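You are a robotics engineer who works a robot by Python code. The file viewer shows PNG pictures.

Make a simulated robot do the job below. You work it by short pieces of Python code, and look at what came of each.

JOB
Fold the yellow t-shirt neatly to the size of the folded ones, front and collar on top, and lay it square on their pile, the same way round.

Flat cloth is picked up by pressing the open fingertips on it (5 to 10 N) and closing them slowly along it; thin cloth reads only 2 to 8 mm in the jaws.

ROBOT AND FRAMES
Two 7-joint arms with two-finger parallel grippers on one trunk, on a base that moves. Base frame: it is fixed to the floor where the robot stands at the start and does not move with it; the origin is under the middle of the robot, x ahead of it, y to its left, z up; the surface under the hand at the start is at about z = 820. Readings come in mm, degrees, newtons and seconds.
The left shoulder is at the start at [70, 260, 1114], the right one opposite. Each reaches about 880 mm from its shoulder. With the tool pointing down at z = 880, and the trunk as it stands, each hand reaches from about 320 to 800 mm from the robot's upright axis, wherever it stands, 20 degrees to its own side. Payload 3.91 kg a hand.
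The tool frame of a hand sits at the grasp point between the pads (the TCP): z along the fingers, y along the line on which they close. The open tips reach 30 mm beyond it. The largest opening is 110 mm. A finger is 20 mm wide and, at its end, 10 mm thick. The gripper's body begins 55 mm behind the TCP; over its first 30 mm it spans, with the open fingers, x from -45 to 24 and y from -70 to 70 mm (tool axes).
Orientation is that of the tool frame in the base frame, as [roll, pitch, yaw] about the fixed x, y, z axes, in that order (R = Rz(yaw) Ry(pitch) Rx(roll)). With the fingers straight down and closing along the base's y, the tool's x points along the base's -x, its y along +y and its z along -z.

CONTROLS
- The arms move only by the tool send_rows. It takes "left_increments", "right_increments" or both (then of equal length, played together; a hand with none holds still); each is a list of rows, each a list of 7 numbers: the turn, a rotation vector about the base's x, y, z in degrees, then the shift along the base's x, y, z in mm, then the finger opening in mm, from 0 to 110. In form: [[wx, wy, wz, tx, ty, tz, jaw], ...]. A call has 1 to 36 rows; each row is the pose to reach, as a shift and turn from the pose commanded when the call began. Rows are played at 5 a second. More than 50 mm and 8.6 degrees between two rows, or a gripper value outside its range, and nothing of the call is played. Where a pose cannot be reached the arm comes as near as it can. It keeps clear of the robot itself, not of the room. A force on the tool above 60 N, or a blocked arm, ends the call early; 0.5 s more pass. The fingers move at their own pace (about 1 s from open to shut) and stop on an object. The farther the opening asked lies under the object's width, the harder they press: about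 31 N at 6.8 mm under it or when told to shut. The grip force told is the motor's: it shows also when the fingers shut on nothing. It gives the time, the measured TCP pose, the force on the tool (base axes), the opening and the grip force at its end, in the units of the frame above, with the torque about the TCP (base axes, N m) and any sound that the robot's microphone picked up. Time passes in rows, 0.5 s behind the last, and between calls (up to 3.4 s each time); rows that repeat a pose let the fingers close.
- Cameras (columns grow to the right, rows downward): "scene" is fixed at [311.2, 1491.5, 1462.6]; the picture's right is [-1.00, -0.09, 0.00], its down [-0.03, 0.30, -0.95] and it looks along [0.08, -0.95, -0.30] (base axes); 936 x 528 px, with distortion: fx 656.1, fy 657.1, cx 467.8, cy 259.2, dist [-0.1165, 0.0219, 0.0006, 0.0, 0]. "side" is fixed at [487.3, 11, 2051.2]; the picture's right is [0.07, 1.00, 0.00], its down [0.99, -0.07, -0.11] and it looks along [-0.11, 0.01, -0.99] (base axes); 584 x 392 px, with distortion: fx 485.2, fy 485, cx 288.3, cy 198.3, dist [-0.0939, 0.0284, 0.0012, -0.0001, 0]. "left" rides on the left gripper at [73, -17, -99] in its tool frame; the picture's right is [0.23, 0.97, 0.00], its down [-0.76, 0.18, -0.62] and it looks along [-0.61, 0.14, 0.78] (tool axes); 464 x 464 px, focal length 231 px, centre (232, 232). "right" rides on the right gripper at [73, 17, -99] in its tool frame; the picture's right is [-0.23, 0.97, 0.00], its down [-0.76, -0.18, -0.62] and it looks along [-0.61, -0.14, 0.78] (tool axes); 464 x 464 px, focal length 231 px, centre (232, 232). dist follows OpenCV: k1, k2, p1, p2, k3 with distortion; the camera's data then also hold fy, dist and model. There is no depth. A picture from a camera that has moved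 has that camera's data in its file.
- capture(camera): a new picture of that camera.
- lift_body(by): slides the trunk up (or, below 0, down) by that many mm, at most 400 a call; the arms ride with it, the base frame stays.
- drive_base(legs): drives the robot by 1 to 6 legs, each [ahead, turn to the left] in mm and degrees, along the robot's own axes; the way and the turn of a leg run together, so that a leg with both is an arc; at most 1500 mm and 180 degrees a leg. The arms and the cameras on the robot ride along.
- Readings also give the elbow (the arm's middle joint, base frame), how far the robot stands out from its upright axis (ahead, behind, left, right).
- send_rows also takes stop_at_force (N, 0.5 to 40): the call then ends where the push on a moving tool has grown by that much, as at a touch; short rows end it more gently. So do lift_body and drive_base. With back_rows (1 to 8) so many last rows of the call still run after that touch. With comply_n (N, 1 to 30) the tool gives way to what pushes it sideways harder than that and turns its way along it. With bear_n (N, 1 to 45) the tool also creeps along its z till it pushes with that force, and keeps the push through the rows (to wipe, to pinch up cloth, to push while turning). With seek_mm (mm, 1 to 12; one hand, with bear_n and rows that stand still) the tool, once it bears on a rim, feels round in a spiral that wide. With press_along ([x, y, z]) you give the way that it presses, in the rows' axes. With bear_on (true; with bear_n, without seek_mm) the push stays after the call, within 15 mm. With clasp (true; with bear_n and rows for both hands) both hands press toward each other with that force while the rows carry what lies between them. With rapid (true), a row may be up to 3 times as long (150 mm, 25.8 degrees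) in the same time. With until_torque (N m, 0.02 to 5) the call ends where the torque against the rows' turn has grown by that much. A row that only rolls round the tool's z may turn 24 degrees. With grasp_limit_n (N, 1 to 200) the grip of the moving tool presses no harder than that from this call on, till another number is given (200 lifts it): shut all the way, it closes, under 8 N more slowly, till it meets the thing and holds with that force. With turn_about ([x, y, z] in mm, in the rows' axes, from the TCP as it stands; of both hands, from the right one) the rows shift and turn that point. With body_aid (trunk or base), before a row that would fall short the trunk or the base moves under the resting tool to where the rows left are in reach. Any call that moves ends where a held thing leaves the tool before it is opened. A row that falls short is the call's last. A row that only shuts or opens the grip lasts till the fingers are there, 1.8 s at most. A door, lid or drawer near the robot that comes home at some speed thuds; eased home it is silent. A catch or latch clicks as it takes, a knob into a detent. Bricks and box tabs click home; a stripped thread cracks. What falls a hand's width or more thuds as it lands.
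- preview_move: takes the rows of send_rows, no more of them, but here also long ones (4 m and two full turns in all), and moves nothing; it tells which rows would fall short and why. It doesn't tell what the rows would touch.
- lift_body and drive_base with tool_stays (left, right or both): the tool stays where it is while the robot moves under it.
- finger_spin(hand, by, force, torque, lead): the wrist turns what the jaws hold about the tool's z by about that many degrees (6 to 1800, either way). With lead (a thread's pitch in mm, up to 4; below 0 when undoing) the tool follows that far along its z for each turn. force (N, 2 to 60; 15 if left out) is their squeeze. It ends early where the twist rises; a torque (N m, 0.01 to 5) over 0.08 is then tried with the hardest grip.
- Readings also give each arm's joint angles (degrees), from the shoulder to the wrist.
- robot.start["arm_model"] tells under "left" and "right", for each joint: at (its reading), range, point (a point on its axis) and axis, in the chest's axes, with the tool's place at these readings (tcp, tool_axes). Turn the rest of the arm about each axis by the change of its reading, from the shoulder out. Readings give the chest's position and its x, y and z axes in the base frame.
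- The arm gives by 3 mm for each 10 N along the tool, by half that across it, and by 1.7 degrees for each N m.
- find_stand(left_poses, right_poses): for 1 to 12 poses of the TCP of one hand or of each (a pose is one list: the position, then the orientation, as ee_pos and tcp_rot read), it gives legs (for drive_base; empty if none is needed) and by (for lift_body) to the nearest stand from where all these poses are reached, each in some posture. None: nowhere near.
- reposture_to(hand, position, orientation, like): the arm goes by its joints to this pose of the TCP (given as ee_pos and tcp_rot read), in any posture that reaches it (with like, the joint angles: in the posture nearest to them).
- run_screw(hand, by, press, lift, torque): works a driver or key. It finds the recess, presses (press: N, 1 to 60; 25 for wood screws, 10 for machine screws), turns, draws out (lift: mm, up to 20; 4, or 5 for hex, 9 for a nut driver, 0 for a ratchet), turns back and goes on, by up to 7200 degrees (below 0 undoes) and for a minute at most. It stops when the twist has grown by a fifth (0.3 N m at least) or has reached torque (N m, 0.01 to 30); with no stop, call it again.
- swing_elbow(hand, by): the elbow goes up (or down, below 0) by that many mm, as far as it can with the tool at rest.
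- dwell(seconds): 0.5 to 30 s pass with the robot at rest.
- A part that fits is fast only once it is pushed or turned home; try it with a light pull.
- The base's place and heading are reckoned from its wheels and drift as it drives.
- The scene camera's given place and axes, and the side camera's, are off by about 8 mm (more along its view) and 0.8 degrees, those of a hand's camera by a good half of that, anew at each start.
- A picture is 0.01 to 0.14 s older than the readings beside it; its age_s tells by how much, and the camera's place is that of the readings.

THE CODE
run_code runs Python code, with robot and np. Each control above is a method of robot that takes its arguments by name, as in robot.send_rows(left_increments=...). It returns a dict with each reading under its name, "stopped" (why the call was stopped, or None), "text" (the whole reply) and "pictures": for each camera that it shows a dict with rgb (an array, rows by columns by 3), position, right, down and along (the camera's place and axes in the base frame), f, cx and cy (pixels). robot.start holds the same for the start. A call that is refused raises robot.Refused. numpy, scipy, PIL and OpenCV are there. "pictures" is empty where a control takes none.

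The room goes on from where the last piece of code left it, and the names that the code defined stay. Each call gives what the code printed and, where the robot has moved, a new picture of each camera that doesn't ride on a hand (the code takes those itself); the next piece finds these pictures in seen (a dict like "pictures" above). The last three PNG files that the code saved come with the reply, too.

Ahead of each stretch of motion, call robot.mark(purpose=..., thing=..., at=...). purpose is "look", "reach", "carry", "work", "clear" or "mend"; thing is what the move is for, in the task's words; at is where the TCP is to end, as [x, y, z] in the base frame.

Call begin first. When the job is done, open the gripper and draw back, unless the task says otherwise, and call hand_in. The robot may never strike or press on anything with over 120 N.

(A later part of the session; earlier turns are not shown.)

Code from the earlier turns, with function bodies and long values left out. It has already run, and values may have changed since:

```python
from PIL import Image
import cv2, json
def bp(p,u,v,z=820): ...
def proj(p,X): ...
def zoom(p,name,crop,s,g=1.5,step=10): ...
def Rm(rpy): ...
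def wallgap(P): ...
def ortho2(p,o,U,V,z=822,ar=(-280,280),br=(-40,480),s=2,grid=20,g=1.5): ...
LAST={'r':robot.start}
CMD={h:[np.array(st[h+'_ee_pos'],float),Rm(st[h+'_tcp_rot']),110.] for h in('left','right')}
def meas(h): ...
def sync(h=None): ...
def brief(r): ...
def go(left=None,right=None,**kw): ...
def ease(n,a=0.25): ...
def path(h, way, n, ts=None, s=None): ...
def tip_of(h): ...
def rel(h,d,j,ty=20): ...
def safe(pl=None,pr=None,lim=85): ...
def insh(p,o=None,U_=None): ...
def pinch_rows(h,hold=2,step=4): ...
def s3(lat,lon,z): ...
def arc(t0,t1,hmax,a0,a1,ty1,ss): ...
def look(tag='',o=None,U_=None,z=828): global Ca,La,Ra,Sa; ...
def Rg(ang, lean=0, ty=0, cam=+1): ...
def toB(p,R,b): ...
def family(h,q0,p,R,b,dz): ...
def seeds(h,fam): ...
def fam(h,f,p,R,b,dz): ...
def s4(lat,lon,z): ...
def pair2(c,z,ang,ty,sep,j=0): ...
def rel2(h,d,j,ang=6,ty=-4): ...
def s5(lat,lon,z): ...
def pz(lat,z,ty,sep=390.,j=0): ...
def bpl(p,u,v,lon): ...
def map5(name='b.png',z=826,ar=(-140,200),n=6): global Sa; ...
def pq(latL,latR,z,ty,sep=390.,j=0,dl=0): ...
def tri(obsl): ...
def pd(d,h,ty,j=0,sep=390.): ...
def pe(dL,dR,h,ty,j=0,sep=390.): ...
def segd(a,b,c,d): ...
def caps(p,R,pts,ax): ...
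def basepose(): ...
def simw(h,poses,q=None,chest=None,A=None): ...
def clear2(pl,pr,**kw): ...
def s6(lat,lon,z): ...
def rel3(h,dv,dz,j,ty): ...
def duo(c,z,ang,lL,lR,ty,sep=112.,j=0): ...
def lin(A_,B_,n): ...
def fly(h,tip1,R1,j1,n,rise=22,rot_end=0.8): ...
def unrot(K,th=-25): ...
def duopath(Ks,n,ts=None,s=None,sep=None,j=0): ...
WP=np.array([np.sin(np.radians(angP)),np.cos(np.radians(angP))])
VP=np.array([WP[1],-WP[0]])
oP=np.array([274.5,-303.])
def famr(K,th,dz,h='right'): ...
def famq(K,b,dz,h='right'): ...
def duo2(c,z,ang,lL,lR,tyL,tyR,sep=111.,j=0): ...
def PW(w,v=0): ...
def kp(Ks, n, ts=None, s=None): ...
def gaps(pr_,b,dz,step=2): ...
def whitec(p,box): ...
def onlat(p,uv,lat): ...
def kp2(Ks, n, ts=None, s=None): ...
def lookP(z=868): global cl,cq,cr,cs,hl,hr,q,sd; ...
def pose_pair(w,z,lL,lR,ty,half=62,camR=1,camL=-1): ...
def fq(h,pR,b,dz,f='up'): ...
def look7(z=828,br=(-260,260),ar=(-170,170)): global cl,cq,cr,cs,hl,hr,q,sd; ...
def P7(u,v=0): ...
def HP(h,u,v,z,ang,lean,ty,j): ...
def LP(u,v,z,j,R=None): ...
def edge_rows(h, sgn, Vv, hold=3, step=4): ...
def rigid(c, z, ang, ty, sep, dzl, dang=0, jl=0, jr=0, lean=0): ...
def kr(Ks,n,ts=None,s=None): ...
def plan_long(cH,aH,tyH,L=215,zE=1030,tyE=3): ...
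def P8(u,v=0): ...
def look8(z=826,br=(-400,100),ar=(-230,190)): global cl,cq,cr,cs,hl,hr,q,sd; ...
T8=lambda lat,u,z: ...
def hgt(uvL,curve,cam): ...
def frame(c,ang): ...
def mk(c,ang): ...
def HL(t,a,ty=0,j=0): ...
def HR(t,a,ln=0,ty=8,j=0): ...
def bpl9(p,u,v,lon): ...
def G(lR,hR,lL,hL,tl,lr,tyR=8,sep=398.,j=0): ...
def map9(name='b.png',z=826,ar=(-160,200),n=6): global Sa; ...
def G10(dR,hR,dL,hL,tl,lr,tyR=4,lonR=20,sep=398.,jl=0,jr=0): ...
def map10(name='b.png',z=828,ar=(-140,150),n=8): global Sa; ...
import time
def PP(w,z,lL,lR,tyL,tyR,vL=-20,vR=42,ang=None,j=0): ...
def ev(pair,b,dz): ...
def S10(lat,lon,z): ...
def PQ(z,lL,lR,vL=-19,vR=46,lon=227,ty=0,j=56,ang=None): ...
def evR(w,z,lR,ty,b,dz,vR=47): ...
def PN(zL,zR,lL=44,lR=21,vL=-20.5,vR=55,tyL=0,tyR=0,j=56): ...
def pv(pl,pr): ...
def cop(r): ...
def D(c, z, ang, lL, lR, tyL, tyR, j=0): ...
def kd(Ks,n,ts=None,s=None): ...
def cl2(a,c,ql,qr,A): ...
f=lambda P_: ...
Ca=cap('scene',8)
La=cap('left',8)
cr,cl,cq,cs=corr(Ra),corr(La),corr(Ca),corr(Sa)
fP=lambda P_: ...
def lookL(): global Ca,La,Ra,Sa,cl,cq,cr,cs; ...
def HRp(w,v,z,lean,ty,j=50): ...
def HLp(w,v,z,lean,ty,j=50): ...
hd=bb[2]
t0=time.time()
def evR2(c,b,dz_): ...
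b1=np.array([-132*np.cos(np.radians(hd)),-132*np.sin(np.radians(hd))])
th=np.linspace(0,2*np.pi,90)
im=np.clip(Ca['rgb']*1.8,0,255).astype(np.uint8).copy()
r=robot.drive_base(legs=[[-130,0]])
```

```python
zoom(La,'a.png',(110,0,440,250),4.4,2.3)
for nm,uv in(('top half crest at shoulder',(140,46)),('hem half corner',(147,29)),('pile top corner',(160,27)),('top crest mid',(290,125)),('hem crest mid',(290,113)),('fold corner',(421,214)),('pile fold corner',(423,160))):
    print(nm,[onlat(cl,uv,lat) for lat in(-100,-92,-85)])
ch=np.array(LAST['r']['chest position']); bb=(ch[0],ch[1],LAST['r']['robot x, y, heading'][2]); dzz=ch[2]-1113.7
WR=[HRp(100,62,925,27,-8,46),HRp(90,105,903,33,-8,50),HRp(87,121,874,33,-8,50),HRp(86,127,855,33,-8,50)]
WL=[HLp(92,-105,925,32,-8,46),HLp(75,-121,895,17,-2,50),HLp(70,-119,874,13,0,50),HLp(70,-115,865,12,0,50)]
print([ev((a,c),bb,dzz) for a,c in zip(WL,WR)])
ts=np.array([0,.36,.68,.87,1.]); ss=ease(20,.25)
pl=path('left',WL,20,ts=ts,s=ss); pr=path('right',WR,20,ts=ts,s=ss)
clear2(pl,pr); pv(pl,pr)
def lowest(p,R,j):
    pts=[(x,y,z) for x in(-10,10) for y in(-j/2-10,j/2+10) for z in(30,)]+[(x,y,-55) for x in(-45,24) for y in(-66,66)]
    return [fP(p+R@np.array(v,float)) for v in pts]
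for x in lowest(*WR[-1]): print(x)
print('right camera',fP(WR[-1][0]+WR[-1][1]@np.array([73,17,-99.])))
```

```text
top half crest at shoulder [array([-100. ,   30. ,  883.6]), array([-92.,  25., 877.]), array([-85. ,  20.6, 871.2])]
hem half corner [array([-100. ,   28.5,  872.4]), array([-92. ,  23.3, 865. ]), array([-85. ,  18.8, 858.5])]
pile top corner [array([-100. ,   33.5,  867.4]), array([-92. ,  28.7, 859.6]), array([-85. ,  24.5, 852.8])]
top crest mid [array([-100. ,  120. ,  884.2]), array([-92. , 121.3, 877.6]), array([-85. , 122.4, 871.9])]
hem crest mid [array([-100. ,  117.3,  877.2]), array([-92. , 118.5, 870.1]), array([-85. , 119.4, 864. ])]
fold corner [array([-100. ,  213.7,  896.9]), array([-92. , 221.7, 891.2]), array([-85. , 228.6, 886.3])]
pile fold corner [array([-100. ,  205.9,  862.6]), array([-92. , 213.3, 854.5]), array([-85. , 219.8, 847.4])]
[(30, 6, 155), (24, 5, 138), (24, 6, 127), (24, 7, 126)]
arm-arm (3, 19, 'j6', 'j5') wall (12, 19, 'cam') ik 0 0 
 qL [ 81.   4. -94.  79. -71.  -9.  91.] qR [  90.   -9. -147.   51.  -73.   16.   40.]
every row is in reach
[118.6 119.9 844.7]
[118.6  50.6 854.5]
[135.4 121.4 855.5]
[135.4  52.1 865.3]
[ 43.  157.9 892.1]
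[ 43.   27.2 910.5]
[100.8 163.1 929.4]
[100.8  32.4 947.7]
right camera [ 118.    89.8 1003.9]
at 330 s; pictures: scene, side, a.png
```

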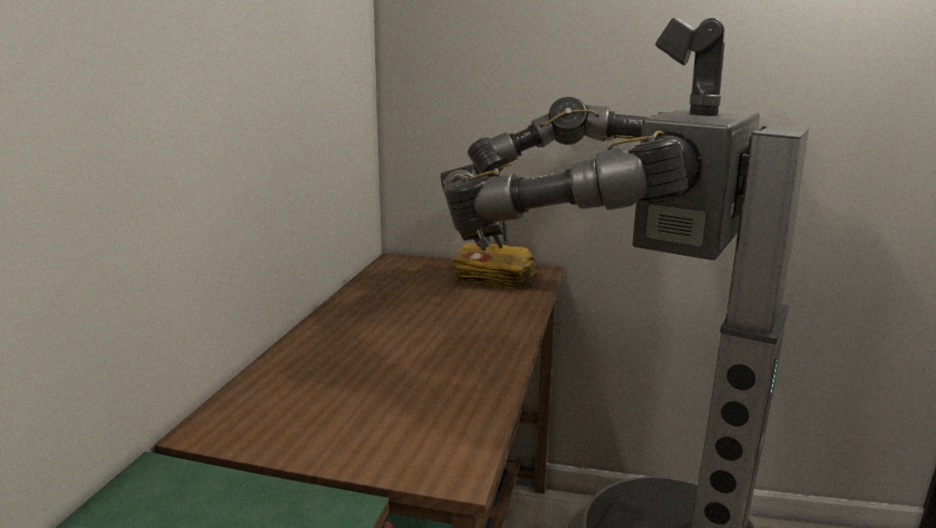

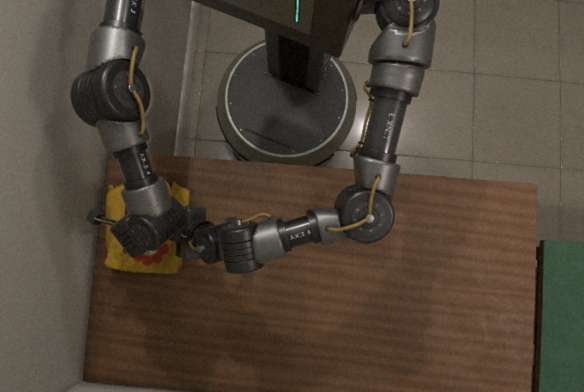

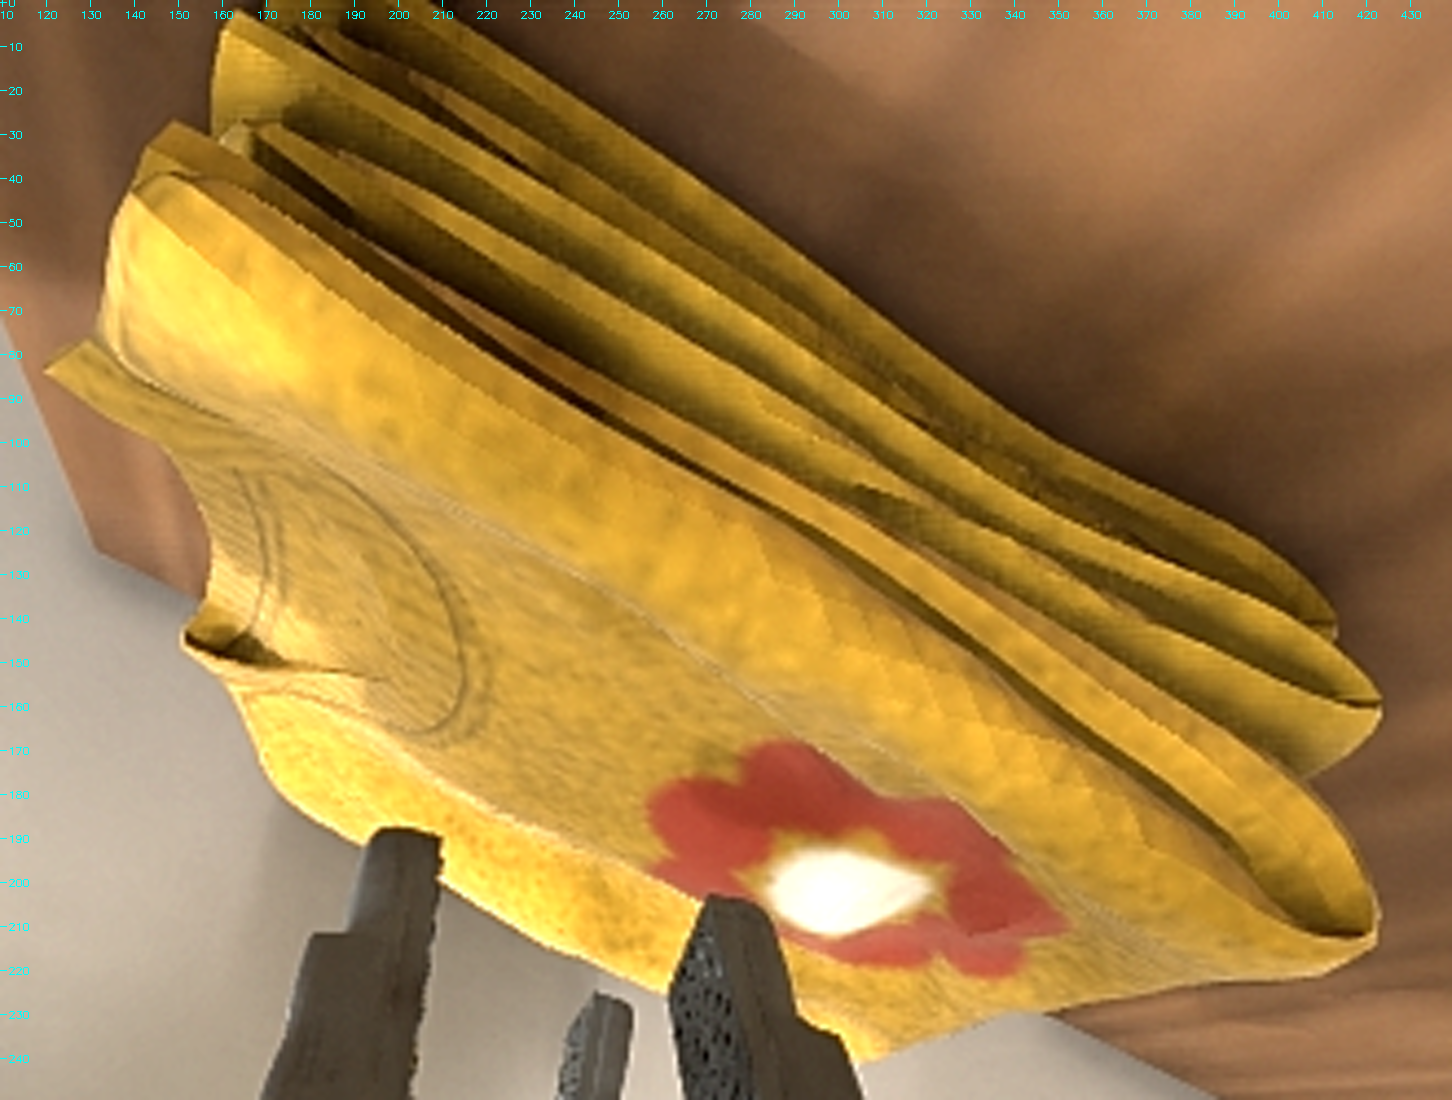

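```python
WR=[HRp(96,62,925,28,-8,46),HRp(82,105,903,35,-9,50),HRp(76,121,874,35,-9,50),HRp(74,126,856,35,-9,50)]
WL=[HLp(92,-105,925,34,-8,46),HLp(75,-122,895,24,-1,50),HLp(70,-120,876,21,2,50),HLp(70,-116,866,20,2,50)]
print([ev((a,c),bb,dzz) for a,c in zip(WL,WR)])
pl=path('left',WL,20,ts=ts,s=ss); pr=path('right',WR,20,ts=ts,s=ss)
IN=(HLp(70,-101,866,20,2,50),HRp(74,111,856,35,-9,50))
ql,qr=clear2(pl,pr); clear2([IN[0]],[IN[1]],ql=ql,qr=qr); ok=pv(pl+[IN[0]],pr+[IN[1]])
for x in lowest(*WR[-1]): print(x)
print('right camera',fP(WR[-1][0]+WR[-1][1]@np.array([73,17,-99.])))
```

```text
[(31, 6, 154), (26, 4, 143), (26, 5, 128), (26, 6, 126)]
arm-arm (24, 12, 'j6', 'j5') wall (18, 18, 'cam') ik 0 0 
 qL [ 78.  11. -92.  88. -65. -15.  90.] qR [  91.   -9. -147.   54.  -74.   14.   42.]
arm-arm (-4, 0, 'j6', 'j5') wall (33, 0, 'cam') ik 0 0 
 qL [ 78.   8. -92.  85. -65. -14.  90.] qR [  91.  -11. -146.   54.  -75.   14.   43.]
every row is in reach
[117.8 107.7 844.9]
[117.8  38.5 855.8]
[134.2 109.5 856.2]
[134.2  40.3 867.1]
[ 40.4 146.  889. ]
[ 40.4  15.7 909.6]
[ 96.9 152.2 928. ]
[ 96.9  21.9 948.7]
right camera [ 111.8   80.3 1004.4]
at 330 s; pictures: scene, side
```

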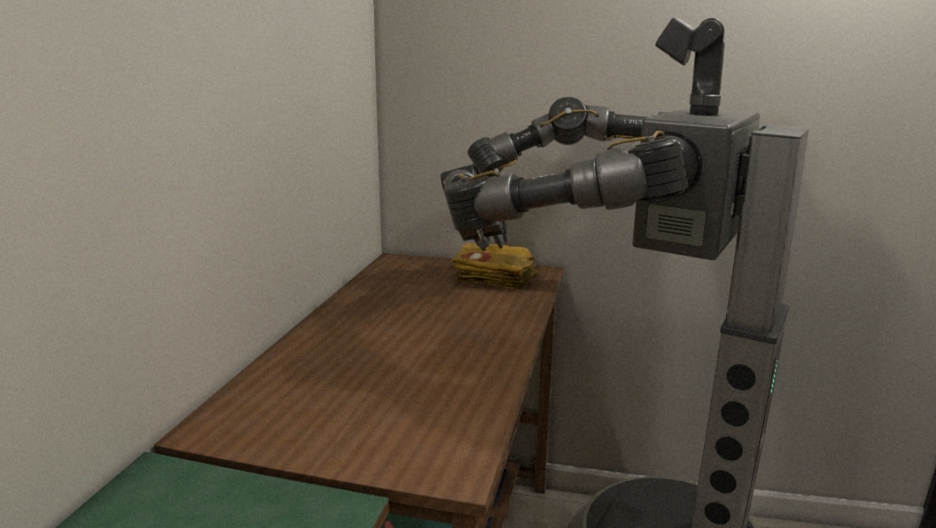

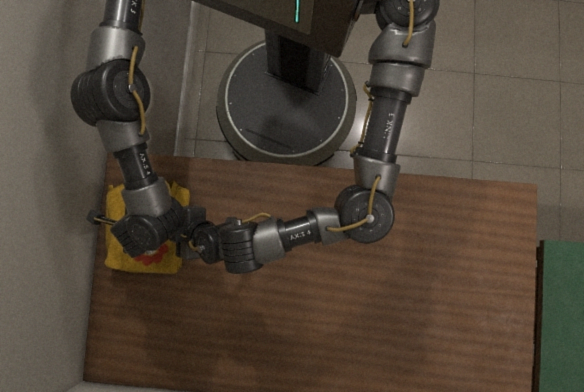

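```python
WL=[HLp(92,-105,925,37,-8,46),HLp(75,-122,895,31,-1,50),HLp(70,-120,876,30,1,50),HLp(70,-115,867,30,1,50)]
pl=path('left',WL,20,ts=ts,s=ss); pr=path('right',WR,20,ts=ts,s=ss)
IN=(HLp(70,-99,867,30,1,50),HRp(74,111,856,35,-9,50))
ql,qr=clear2(pl,pr); clear2([IN[0]],[IN[1]],ql=ql,qr=qr)
if pv(pl+[IN[0]],pr+[IN[1]]):
    robot.mark(purpose='reach',thing='yellow t-shirt: fingers beside its two side edges',at=[float(x) for x in pr[-1][0]])
    r=go(pl,pr); lookL(); print(fP(tip_of('left')),fP(tip_of('right')))
```

```text
arm-arm (28, 0, 'body', 'body') wall (18, 18, 'cam') ik 0 0 
 qL [ 73.  18. -88.  93. -56. -17.  84.] qR [  91.   -9. -147.   54.  -74.   14.   42.]
arm-arm (29, 0, 'j6', 'j5') wall (33, 0, 'cam') ik 0 0 
 qL [ 73.  15. -88.  90. -56. -17.  84.] qR [  91.  -11. -146.   54.  -75.   14.   43.]
every row is in reach
t 335.6 stopped: None
  left [361.7, -183.7, 892.3] [178.9, 30.2, 82.1] F [-1.0, 0.7, 0.0] open 48.1 g 0.0 q [ 72.  18. -87.  93. -56. -18.  84.] elb [416.0, 180.0, 1138.0]
  right [339.1, -421.3, 879.3] [168.9, -34.3, -91.3] F [-0.3, 2.4, -0.1] open 47.6 g 0.5 q [  90.   -9. -145.   53.  -75.   13.   41.] elb [197.0, -304.0, 1225.0]
  gap 141 chest [-115.8, 58.3, 1251.9] out [680.0, 280.0, 410.0, 320.0]
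   left joints allow a turn about the tool's z of : [280.0, -100.0]
   right joints allow a turn about the tool's z of : [130.0, -210.0]
[-115.   70.  867.] [126.  74. 856.]
at 336 s; pictures: scene, side, a.png, c.png, b.png
```

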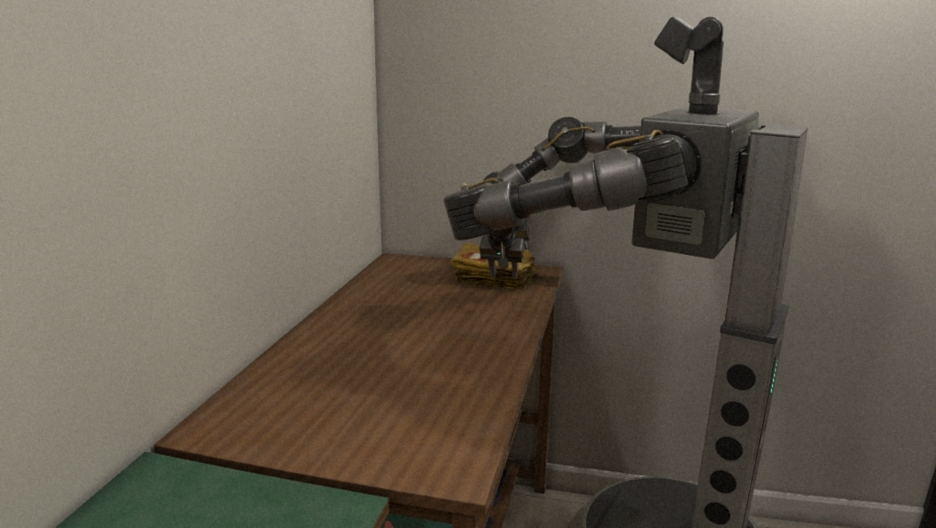

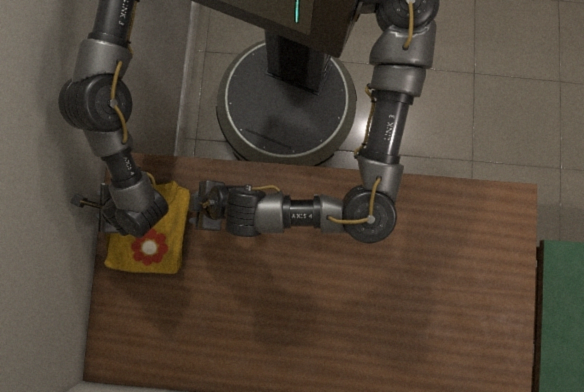

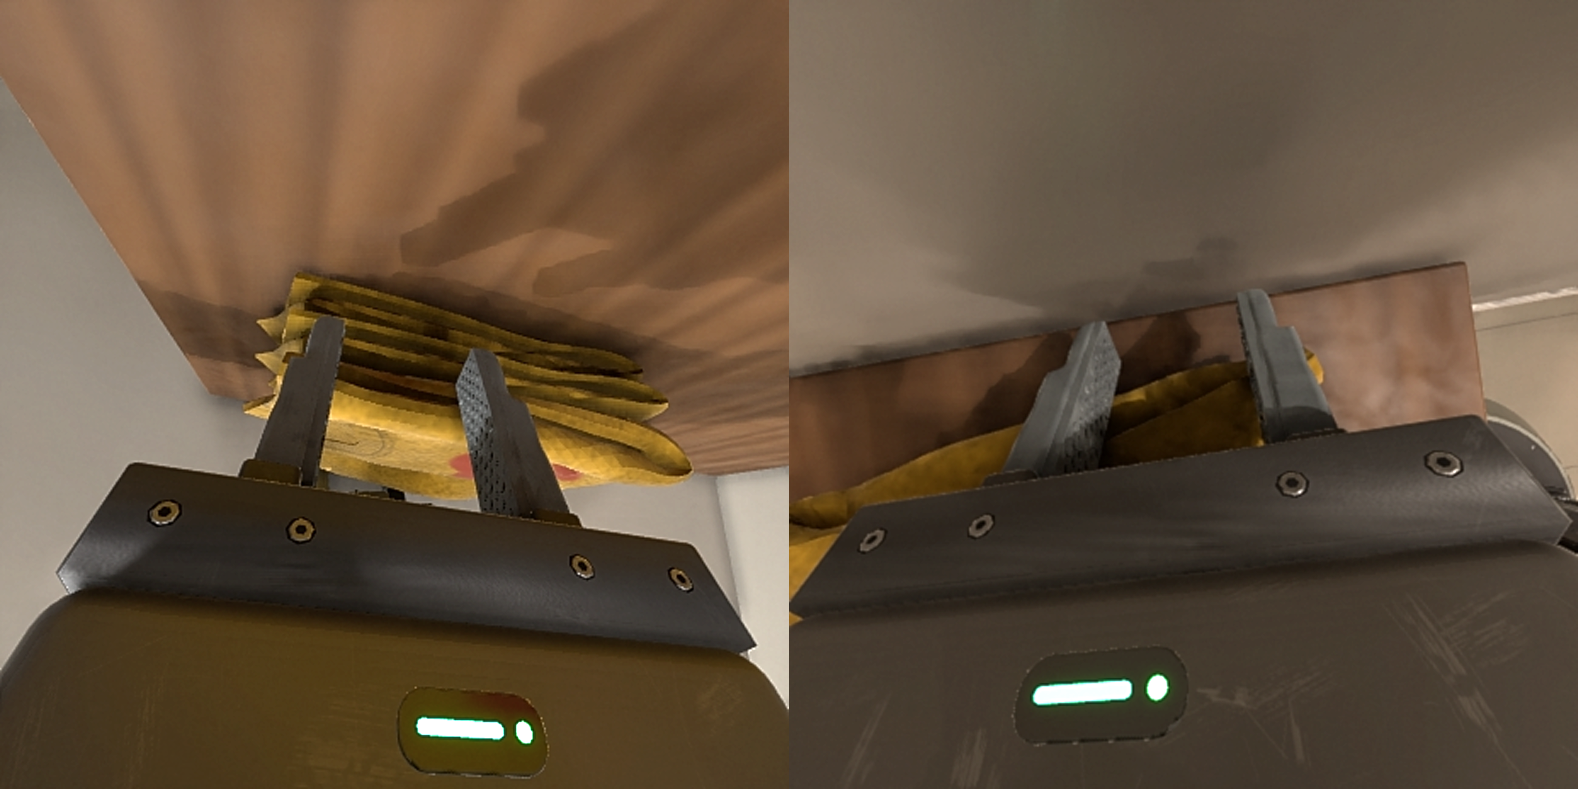

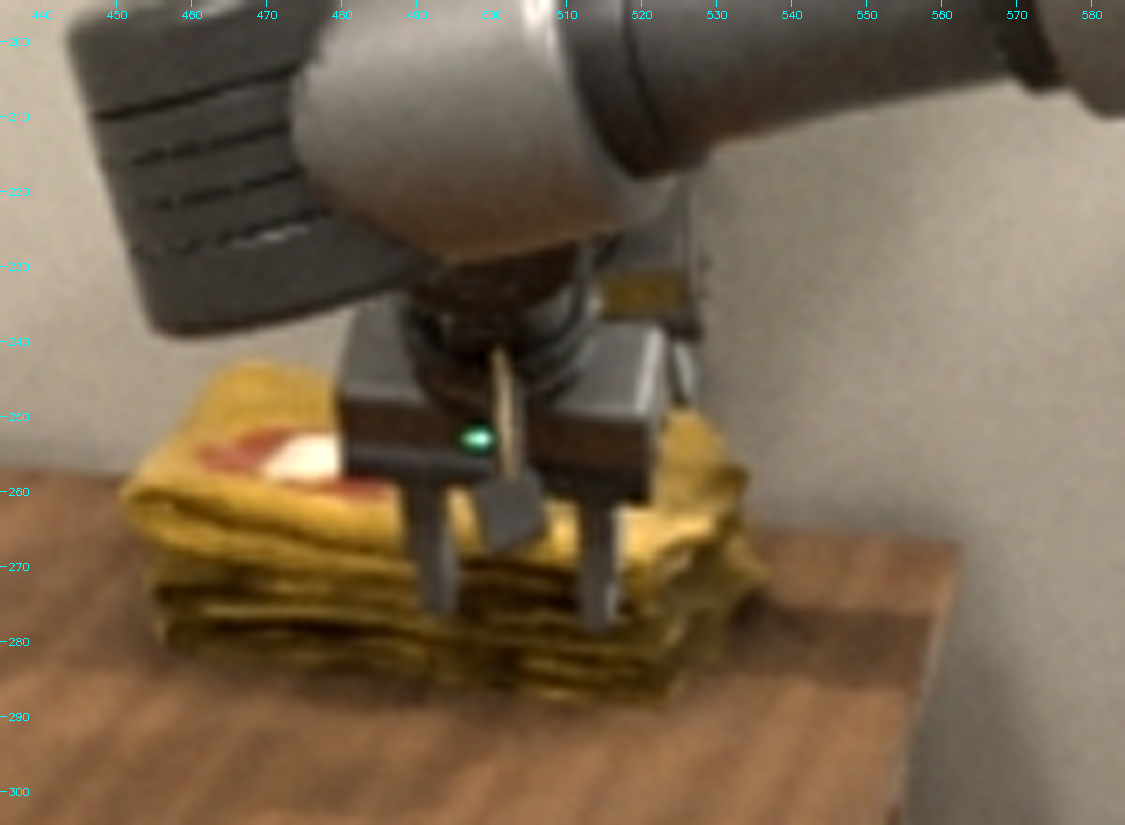

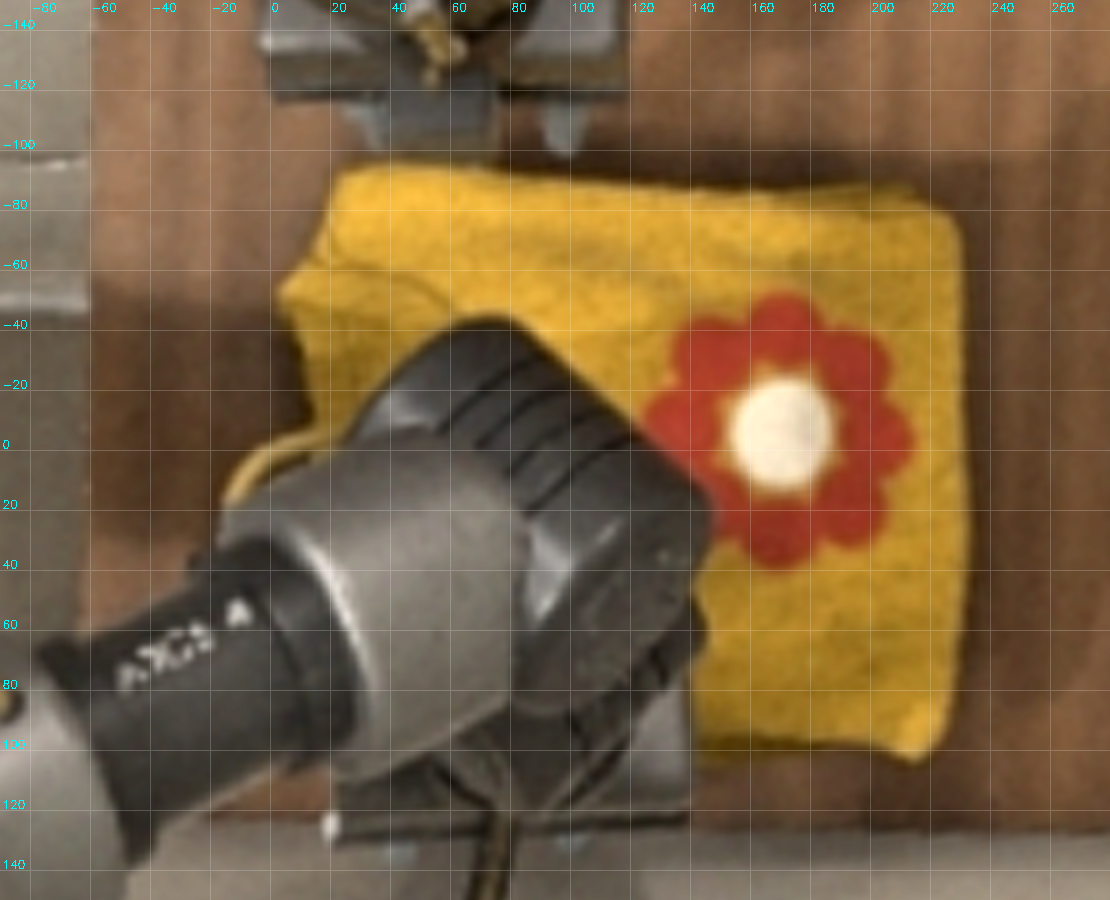

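```python
print('right off its aim',np.round(meas('right')[0]-CMD['right'][0],1),LAST['r']['right_moment'])
IN=(HLp(70,-99,867,30,1,50),HRp(74,110,856,35,-9,50))
pl=path('left',[IN[0]],6); pr=path('right',[IN[1]],6)
robot.mark(purpose='work',thing='yellow t-shirt: push its side edges flush with the pile',at=[float(x) for x in pr[-1][0]])
r=go(pl,pr); lookL(); print(r['right_moment'])
```

```text
right off its aim [ 1.6 -0.3 -1. ] [-0.09, 0.12, -0.18]
t 337.7 stopped: None
  left [359.9, -200.0, 891.7] [178.9, 30.1, 82.1] F [-0.8, 1.2, 0.3] open 48.4 g 0.0 q [ 72.  15. -87.  90. -56. -17.  83.] elb [412.0, 164.0, 1137.0]
  right [341.5, -406.4, 879.0] [168.9, -34.4, -91.2] F [0.2, -0.6, 0.2] open 47.6 g 0.2 q [  90.  -10. -144.   53.  -76.   13.   42.] elb [199.0, -294.0, 1224.0]
  gap 151 chest [-115.6, 57.9, 1251.9] out [670.0, 280.0, 390.0, 330.0]
   left joints allow a turn about the tool's z of : [160.0, -100.0]
   right joints allow a turn about the tool's z of : [130.0, -210.0]
[-0.13, 0.1, -0.08]
at 338 s; pictures: scene, side, a.png, c.png, b.png
```

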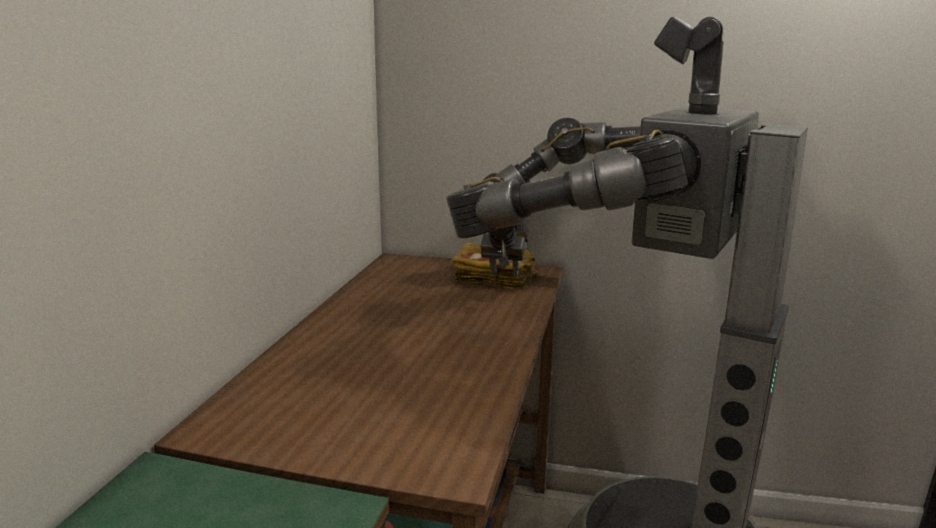

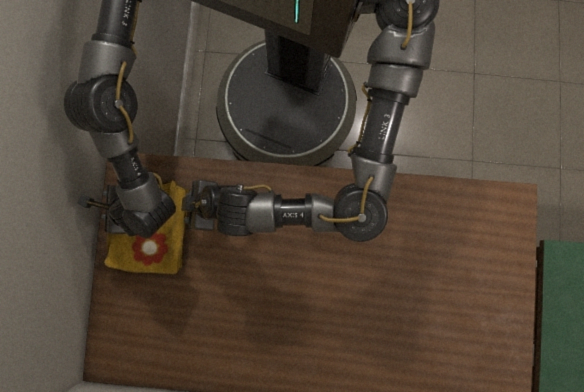

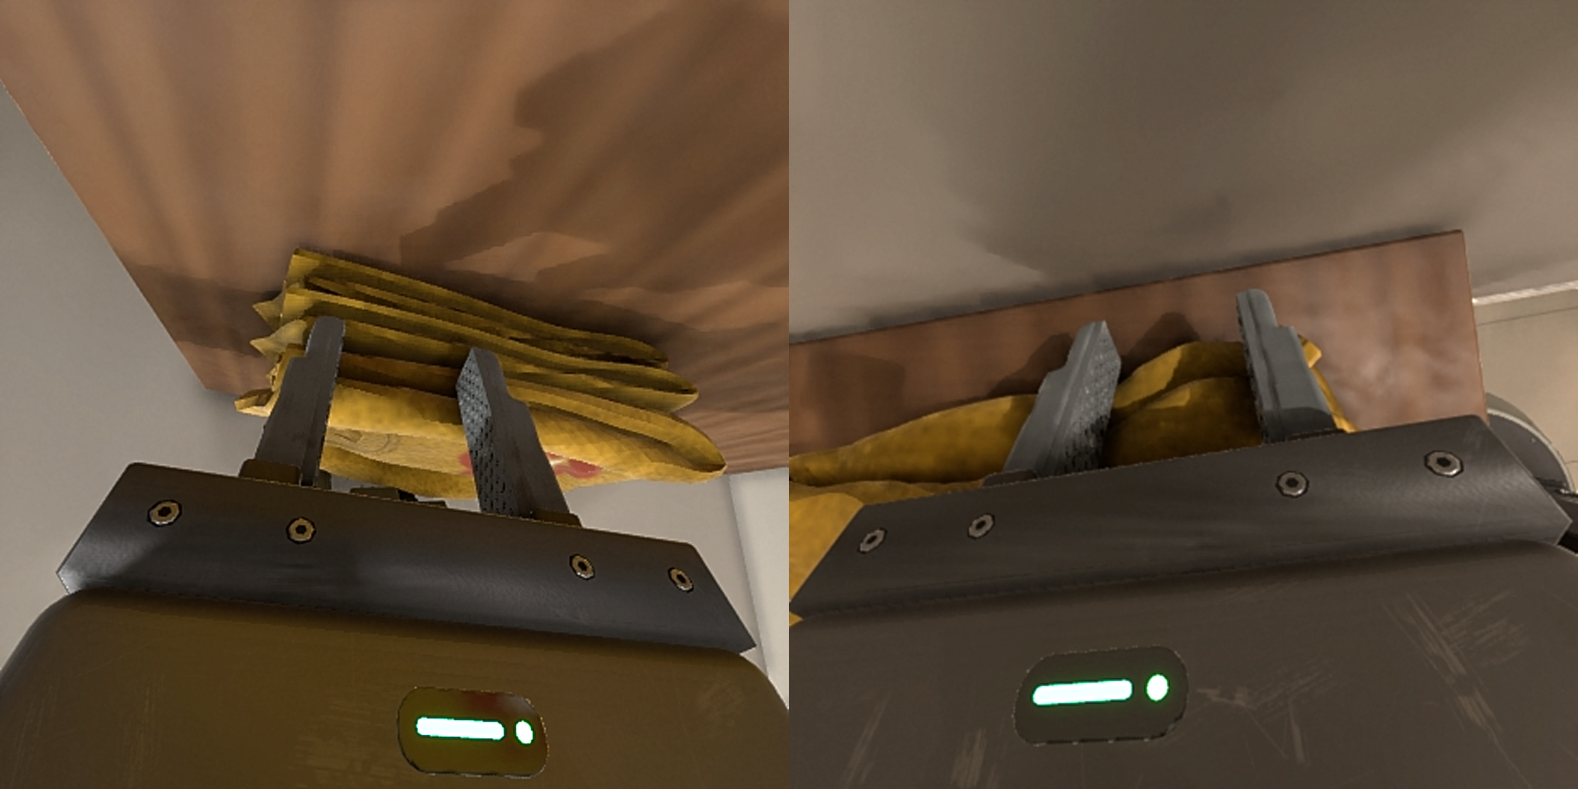

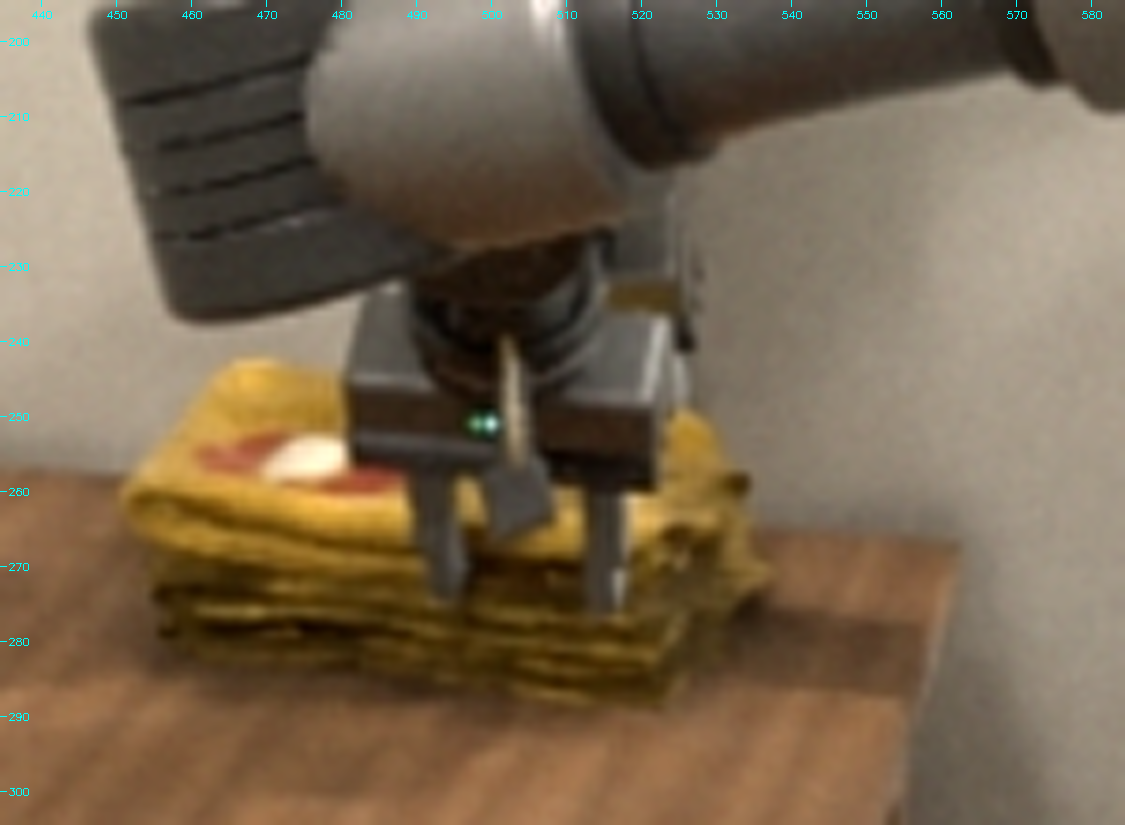

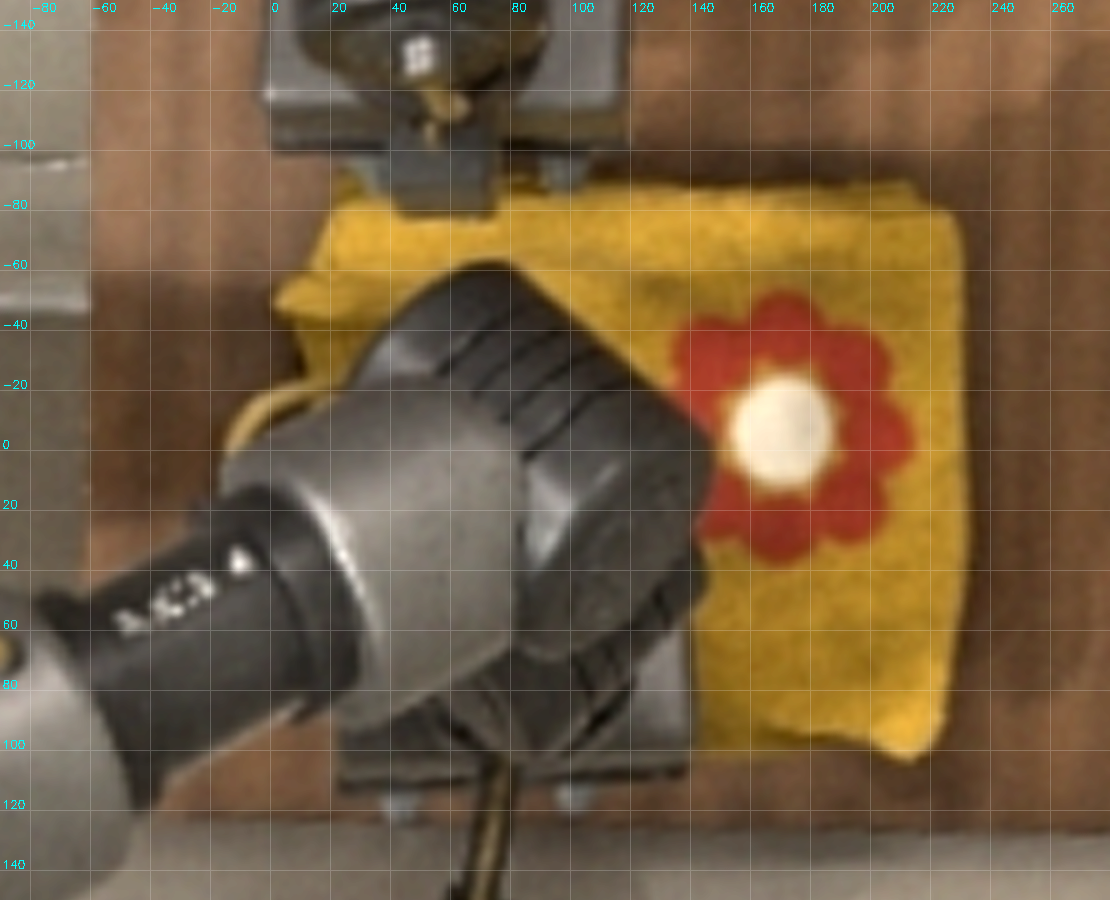

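```python
print('right cam',fP(cr['position']),'left cam',fP(cl['position']))
Image.fromarray(ortho2(cr,oP,WP,VP,z=860,ar=(50,150),br=(-20,250),s=5,g=2.6)).save('a.png')
zoom(La,'b.png',(125,130,440,310),4.6,2.3); zoom(Ca,'c.png',(480,225,560,295),13,2.2)
```

```text
right cam [  96.7   80.3 1002.3] left cam [-232.1   47.7  936.1]
at 338 s; pictures: a.png, b.png, c.png
```

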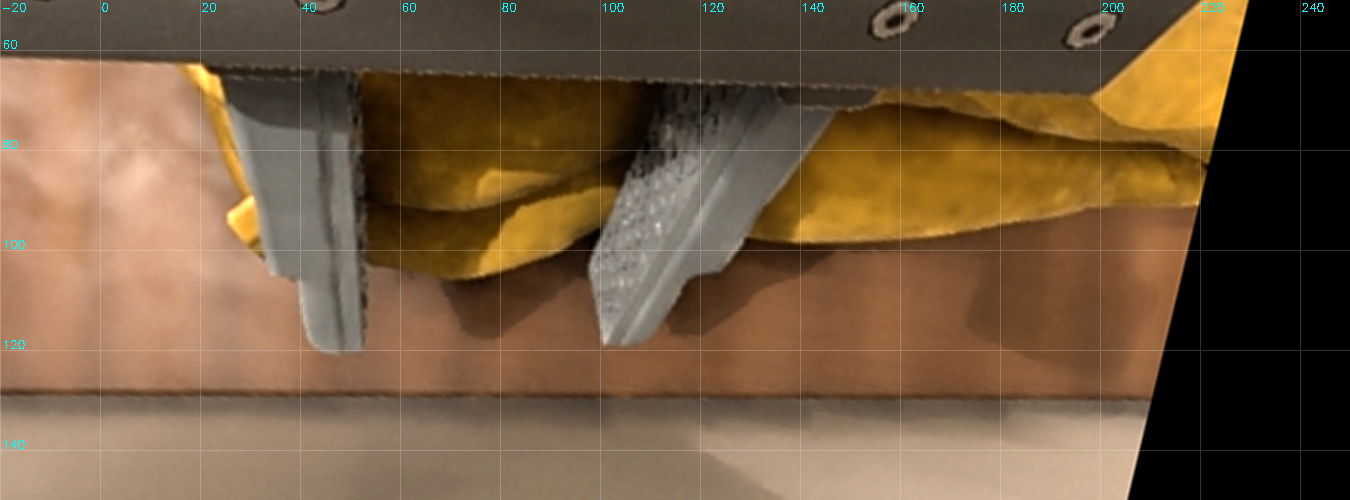

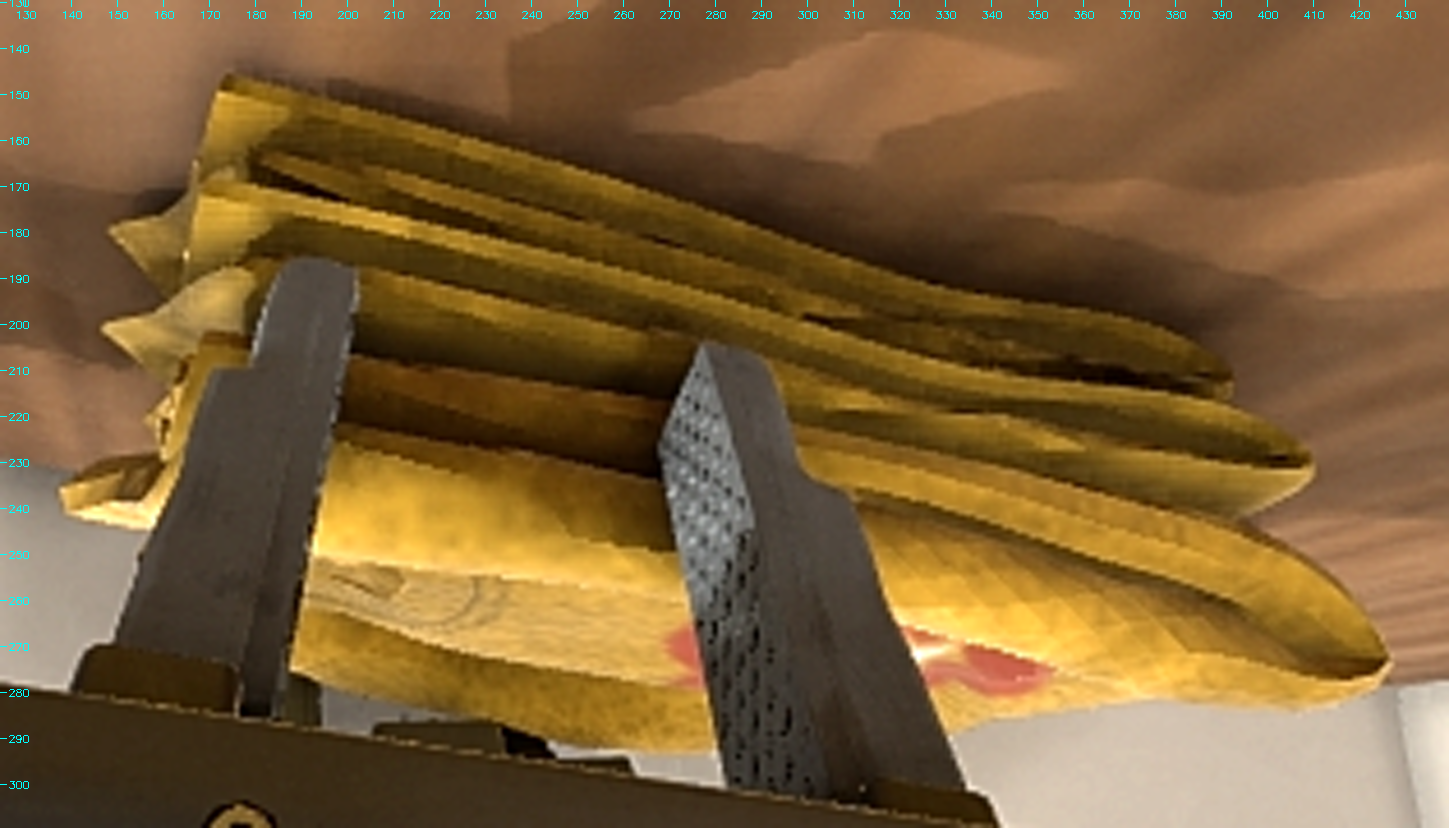

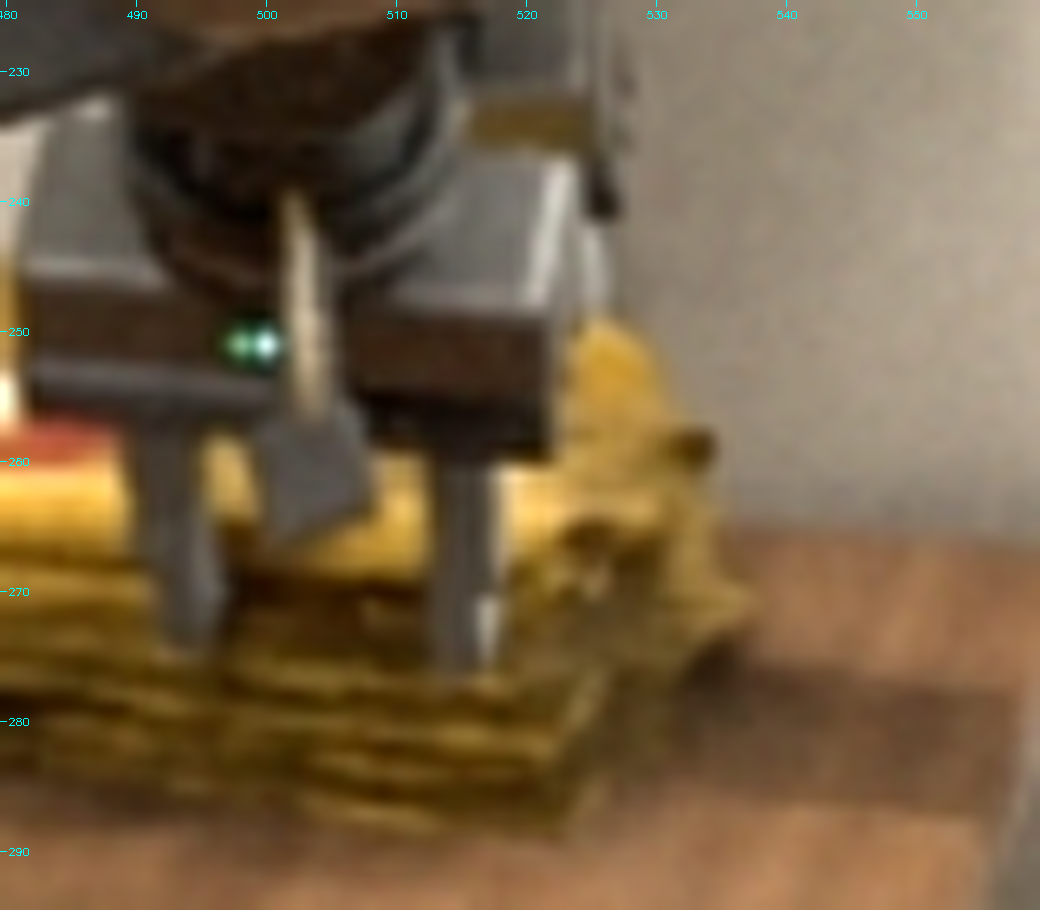

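```python
WR=[HRp(74,102,856,35,-9,50),HRp(74,102,856,35,-9,50),HRp(74,117,862,35,-9,50),HRp(78,116,890,35,-9,50),HRp(92,95,925,31,-8,50)]
WL=[HLp(70,-100,867,30,1,50),HLp(70,-100,867,30,1,50),HLp(70,-116,868,30,1,50),HLp(76,-126,892,30,0,50),HLp(95,-135,925,32,-3,50)]
ts=np.array([0,.18,.28,.5,.72,1.]); ss=np.r_[np.arange(1,19)/19.6,.965,1.]
pl=path('left',WL,20,ts=ts,s=ss); pr=path('right',WR,20,ts=ts,s=ss)
print([ev((a,c),bb,dzz) for a,c in zip(WL,WR)]); clear2(pl,pr)
print('max lat of the right tip',max(fP(p+30*R[:,2])[0] for p,R,_ in pr))
if pv(pl,pr):
    robot.mark(purpose='work',thing='yellow t-shirt: push the far edge flush, then ease off',at=[float(x) for x in pr[-1][0]])
    r=go(pl,pr); lookL(); print('right cam',fP(cr['position']),'left cam',fP(cl['position']))
    Image.fromarray(np.vstack([ortho2(cs,oP,WP,VP,z=875,ar=(-130,130),br=(-40,270),s=3,g=1.9),ortho2(cr,oP,WP,VP,z=862,ar=(20,150),br=(-40,270),s=3,g=2.3)])).save('b.png')
```

```text
[(31, 5, 144), (31, 5, 144), (30, 5, 131), (29, 5, 132), (29, 5, 137)]
arm-arm (23, 4, 'j6', 'j5') wall (27, 9, 'cam') ik 0 0 
 qL [ 77.  22. -83.  94. -60.  -8.  85.] qR [  98.   -9. -140.   57.  -79.   17.   40.]
max lat of the right tip 117.0
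every row is in reach
t 342.2 stopped: None
  left [391.2, -167.1, 950.2] [-176.6, 31.5, 84.4] F [-0.9, 0.7, -0.1] open 48.1 g 0.0 q [ 78.  22. -84.  94. -60.  -8.  86.] elb [431.0, 203.0, 1174.0]
  right [360.3, -394.7, 949.3] [170.8, -30.6, -92.8] F [-0.1, -0.1, -0.2] open 50.4 g 0.1 q [  98.   -9. -139.   56.  -80.   17.   39.] elb [197.0, -303.0, 1279.0]
  gap 142 chest [-115.5, 58.0, 1249.0] out [690.0, 280.0, 440.0, 320.0]
   left joints allow a turn about the tool's z of : [280.0, -90.0]
   right joints allow a turn about the tool's z of : [130.0, -210.0]
right cam [  91.    94.4 1072.1] left cam [-269.8   77.2  992.9]
at 342 s; pictures: scene, side, a.png, c.png, b.png
```

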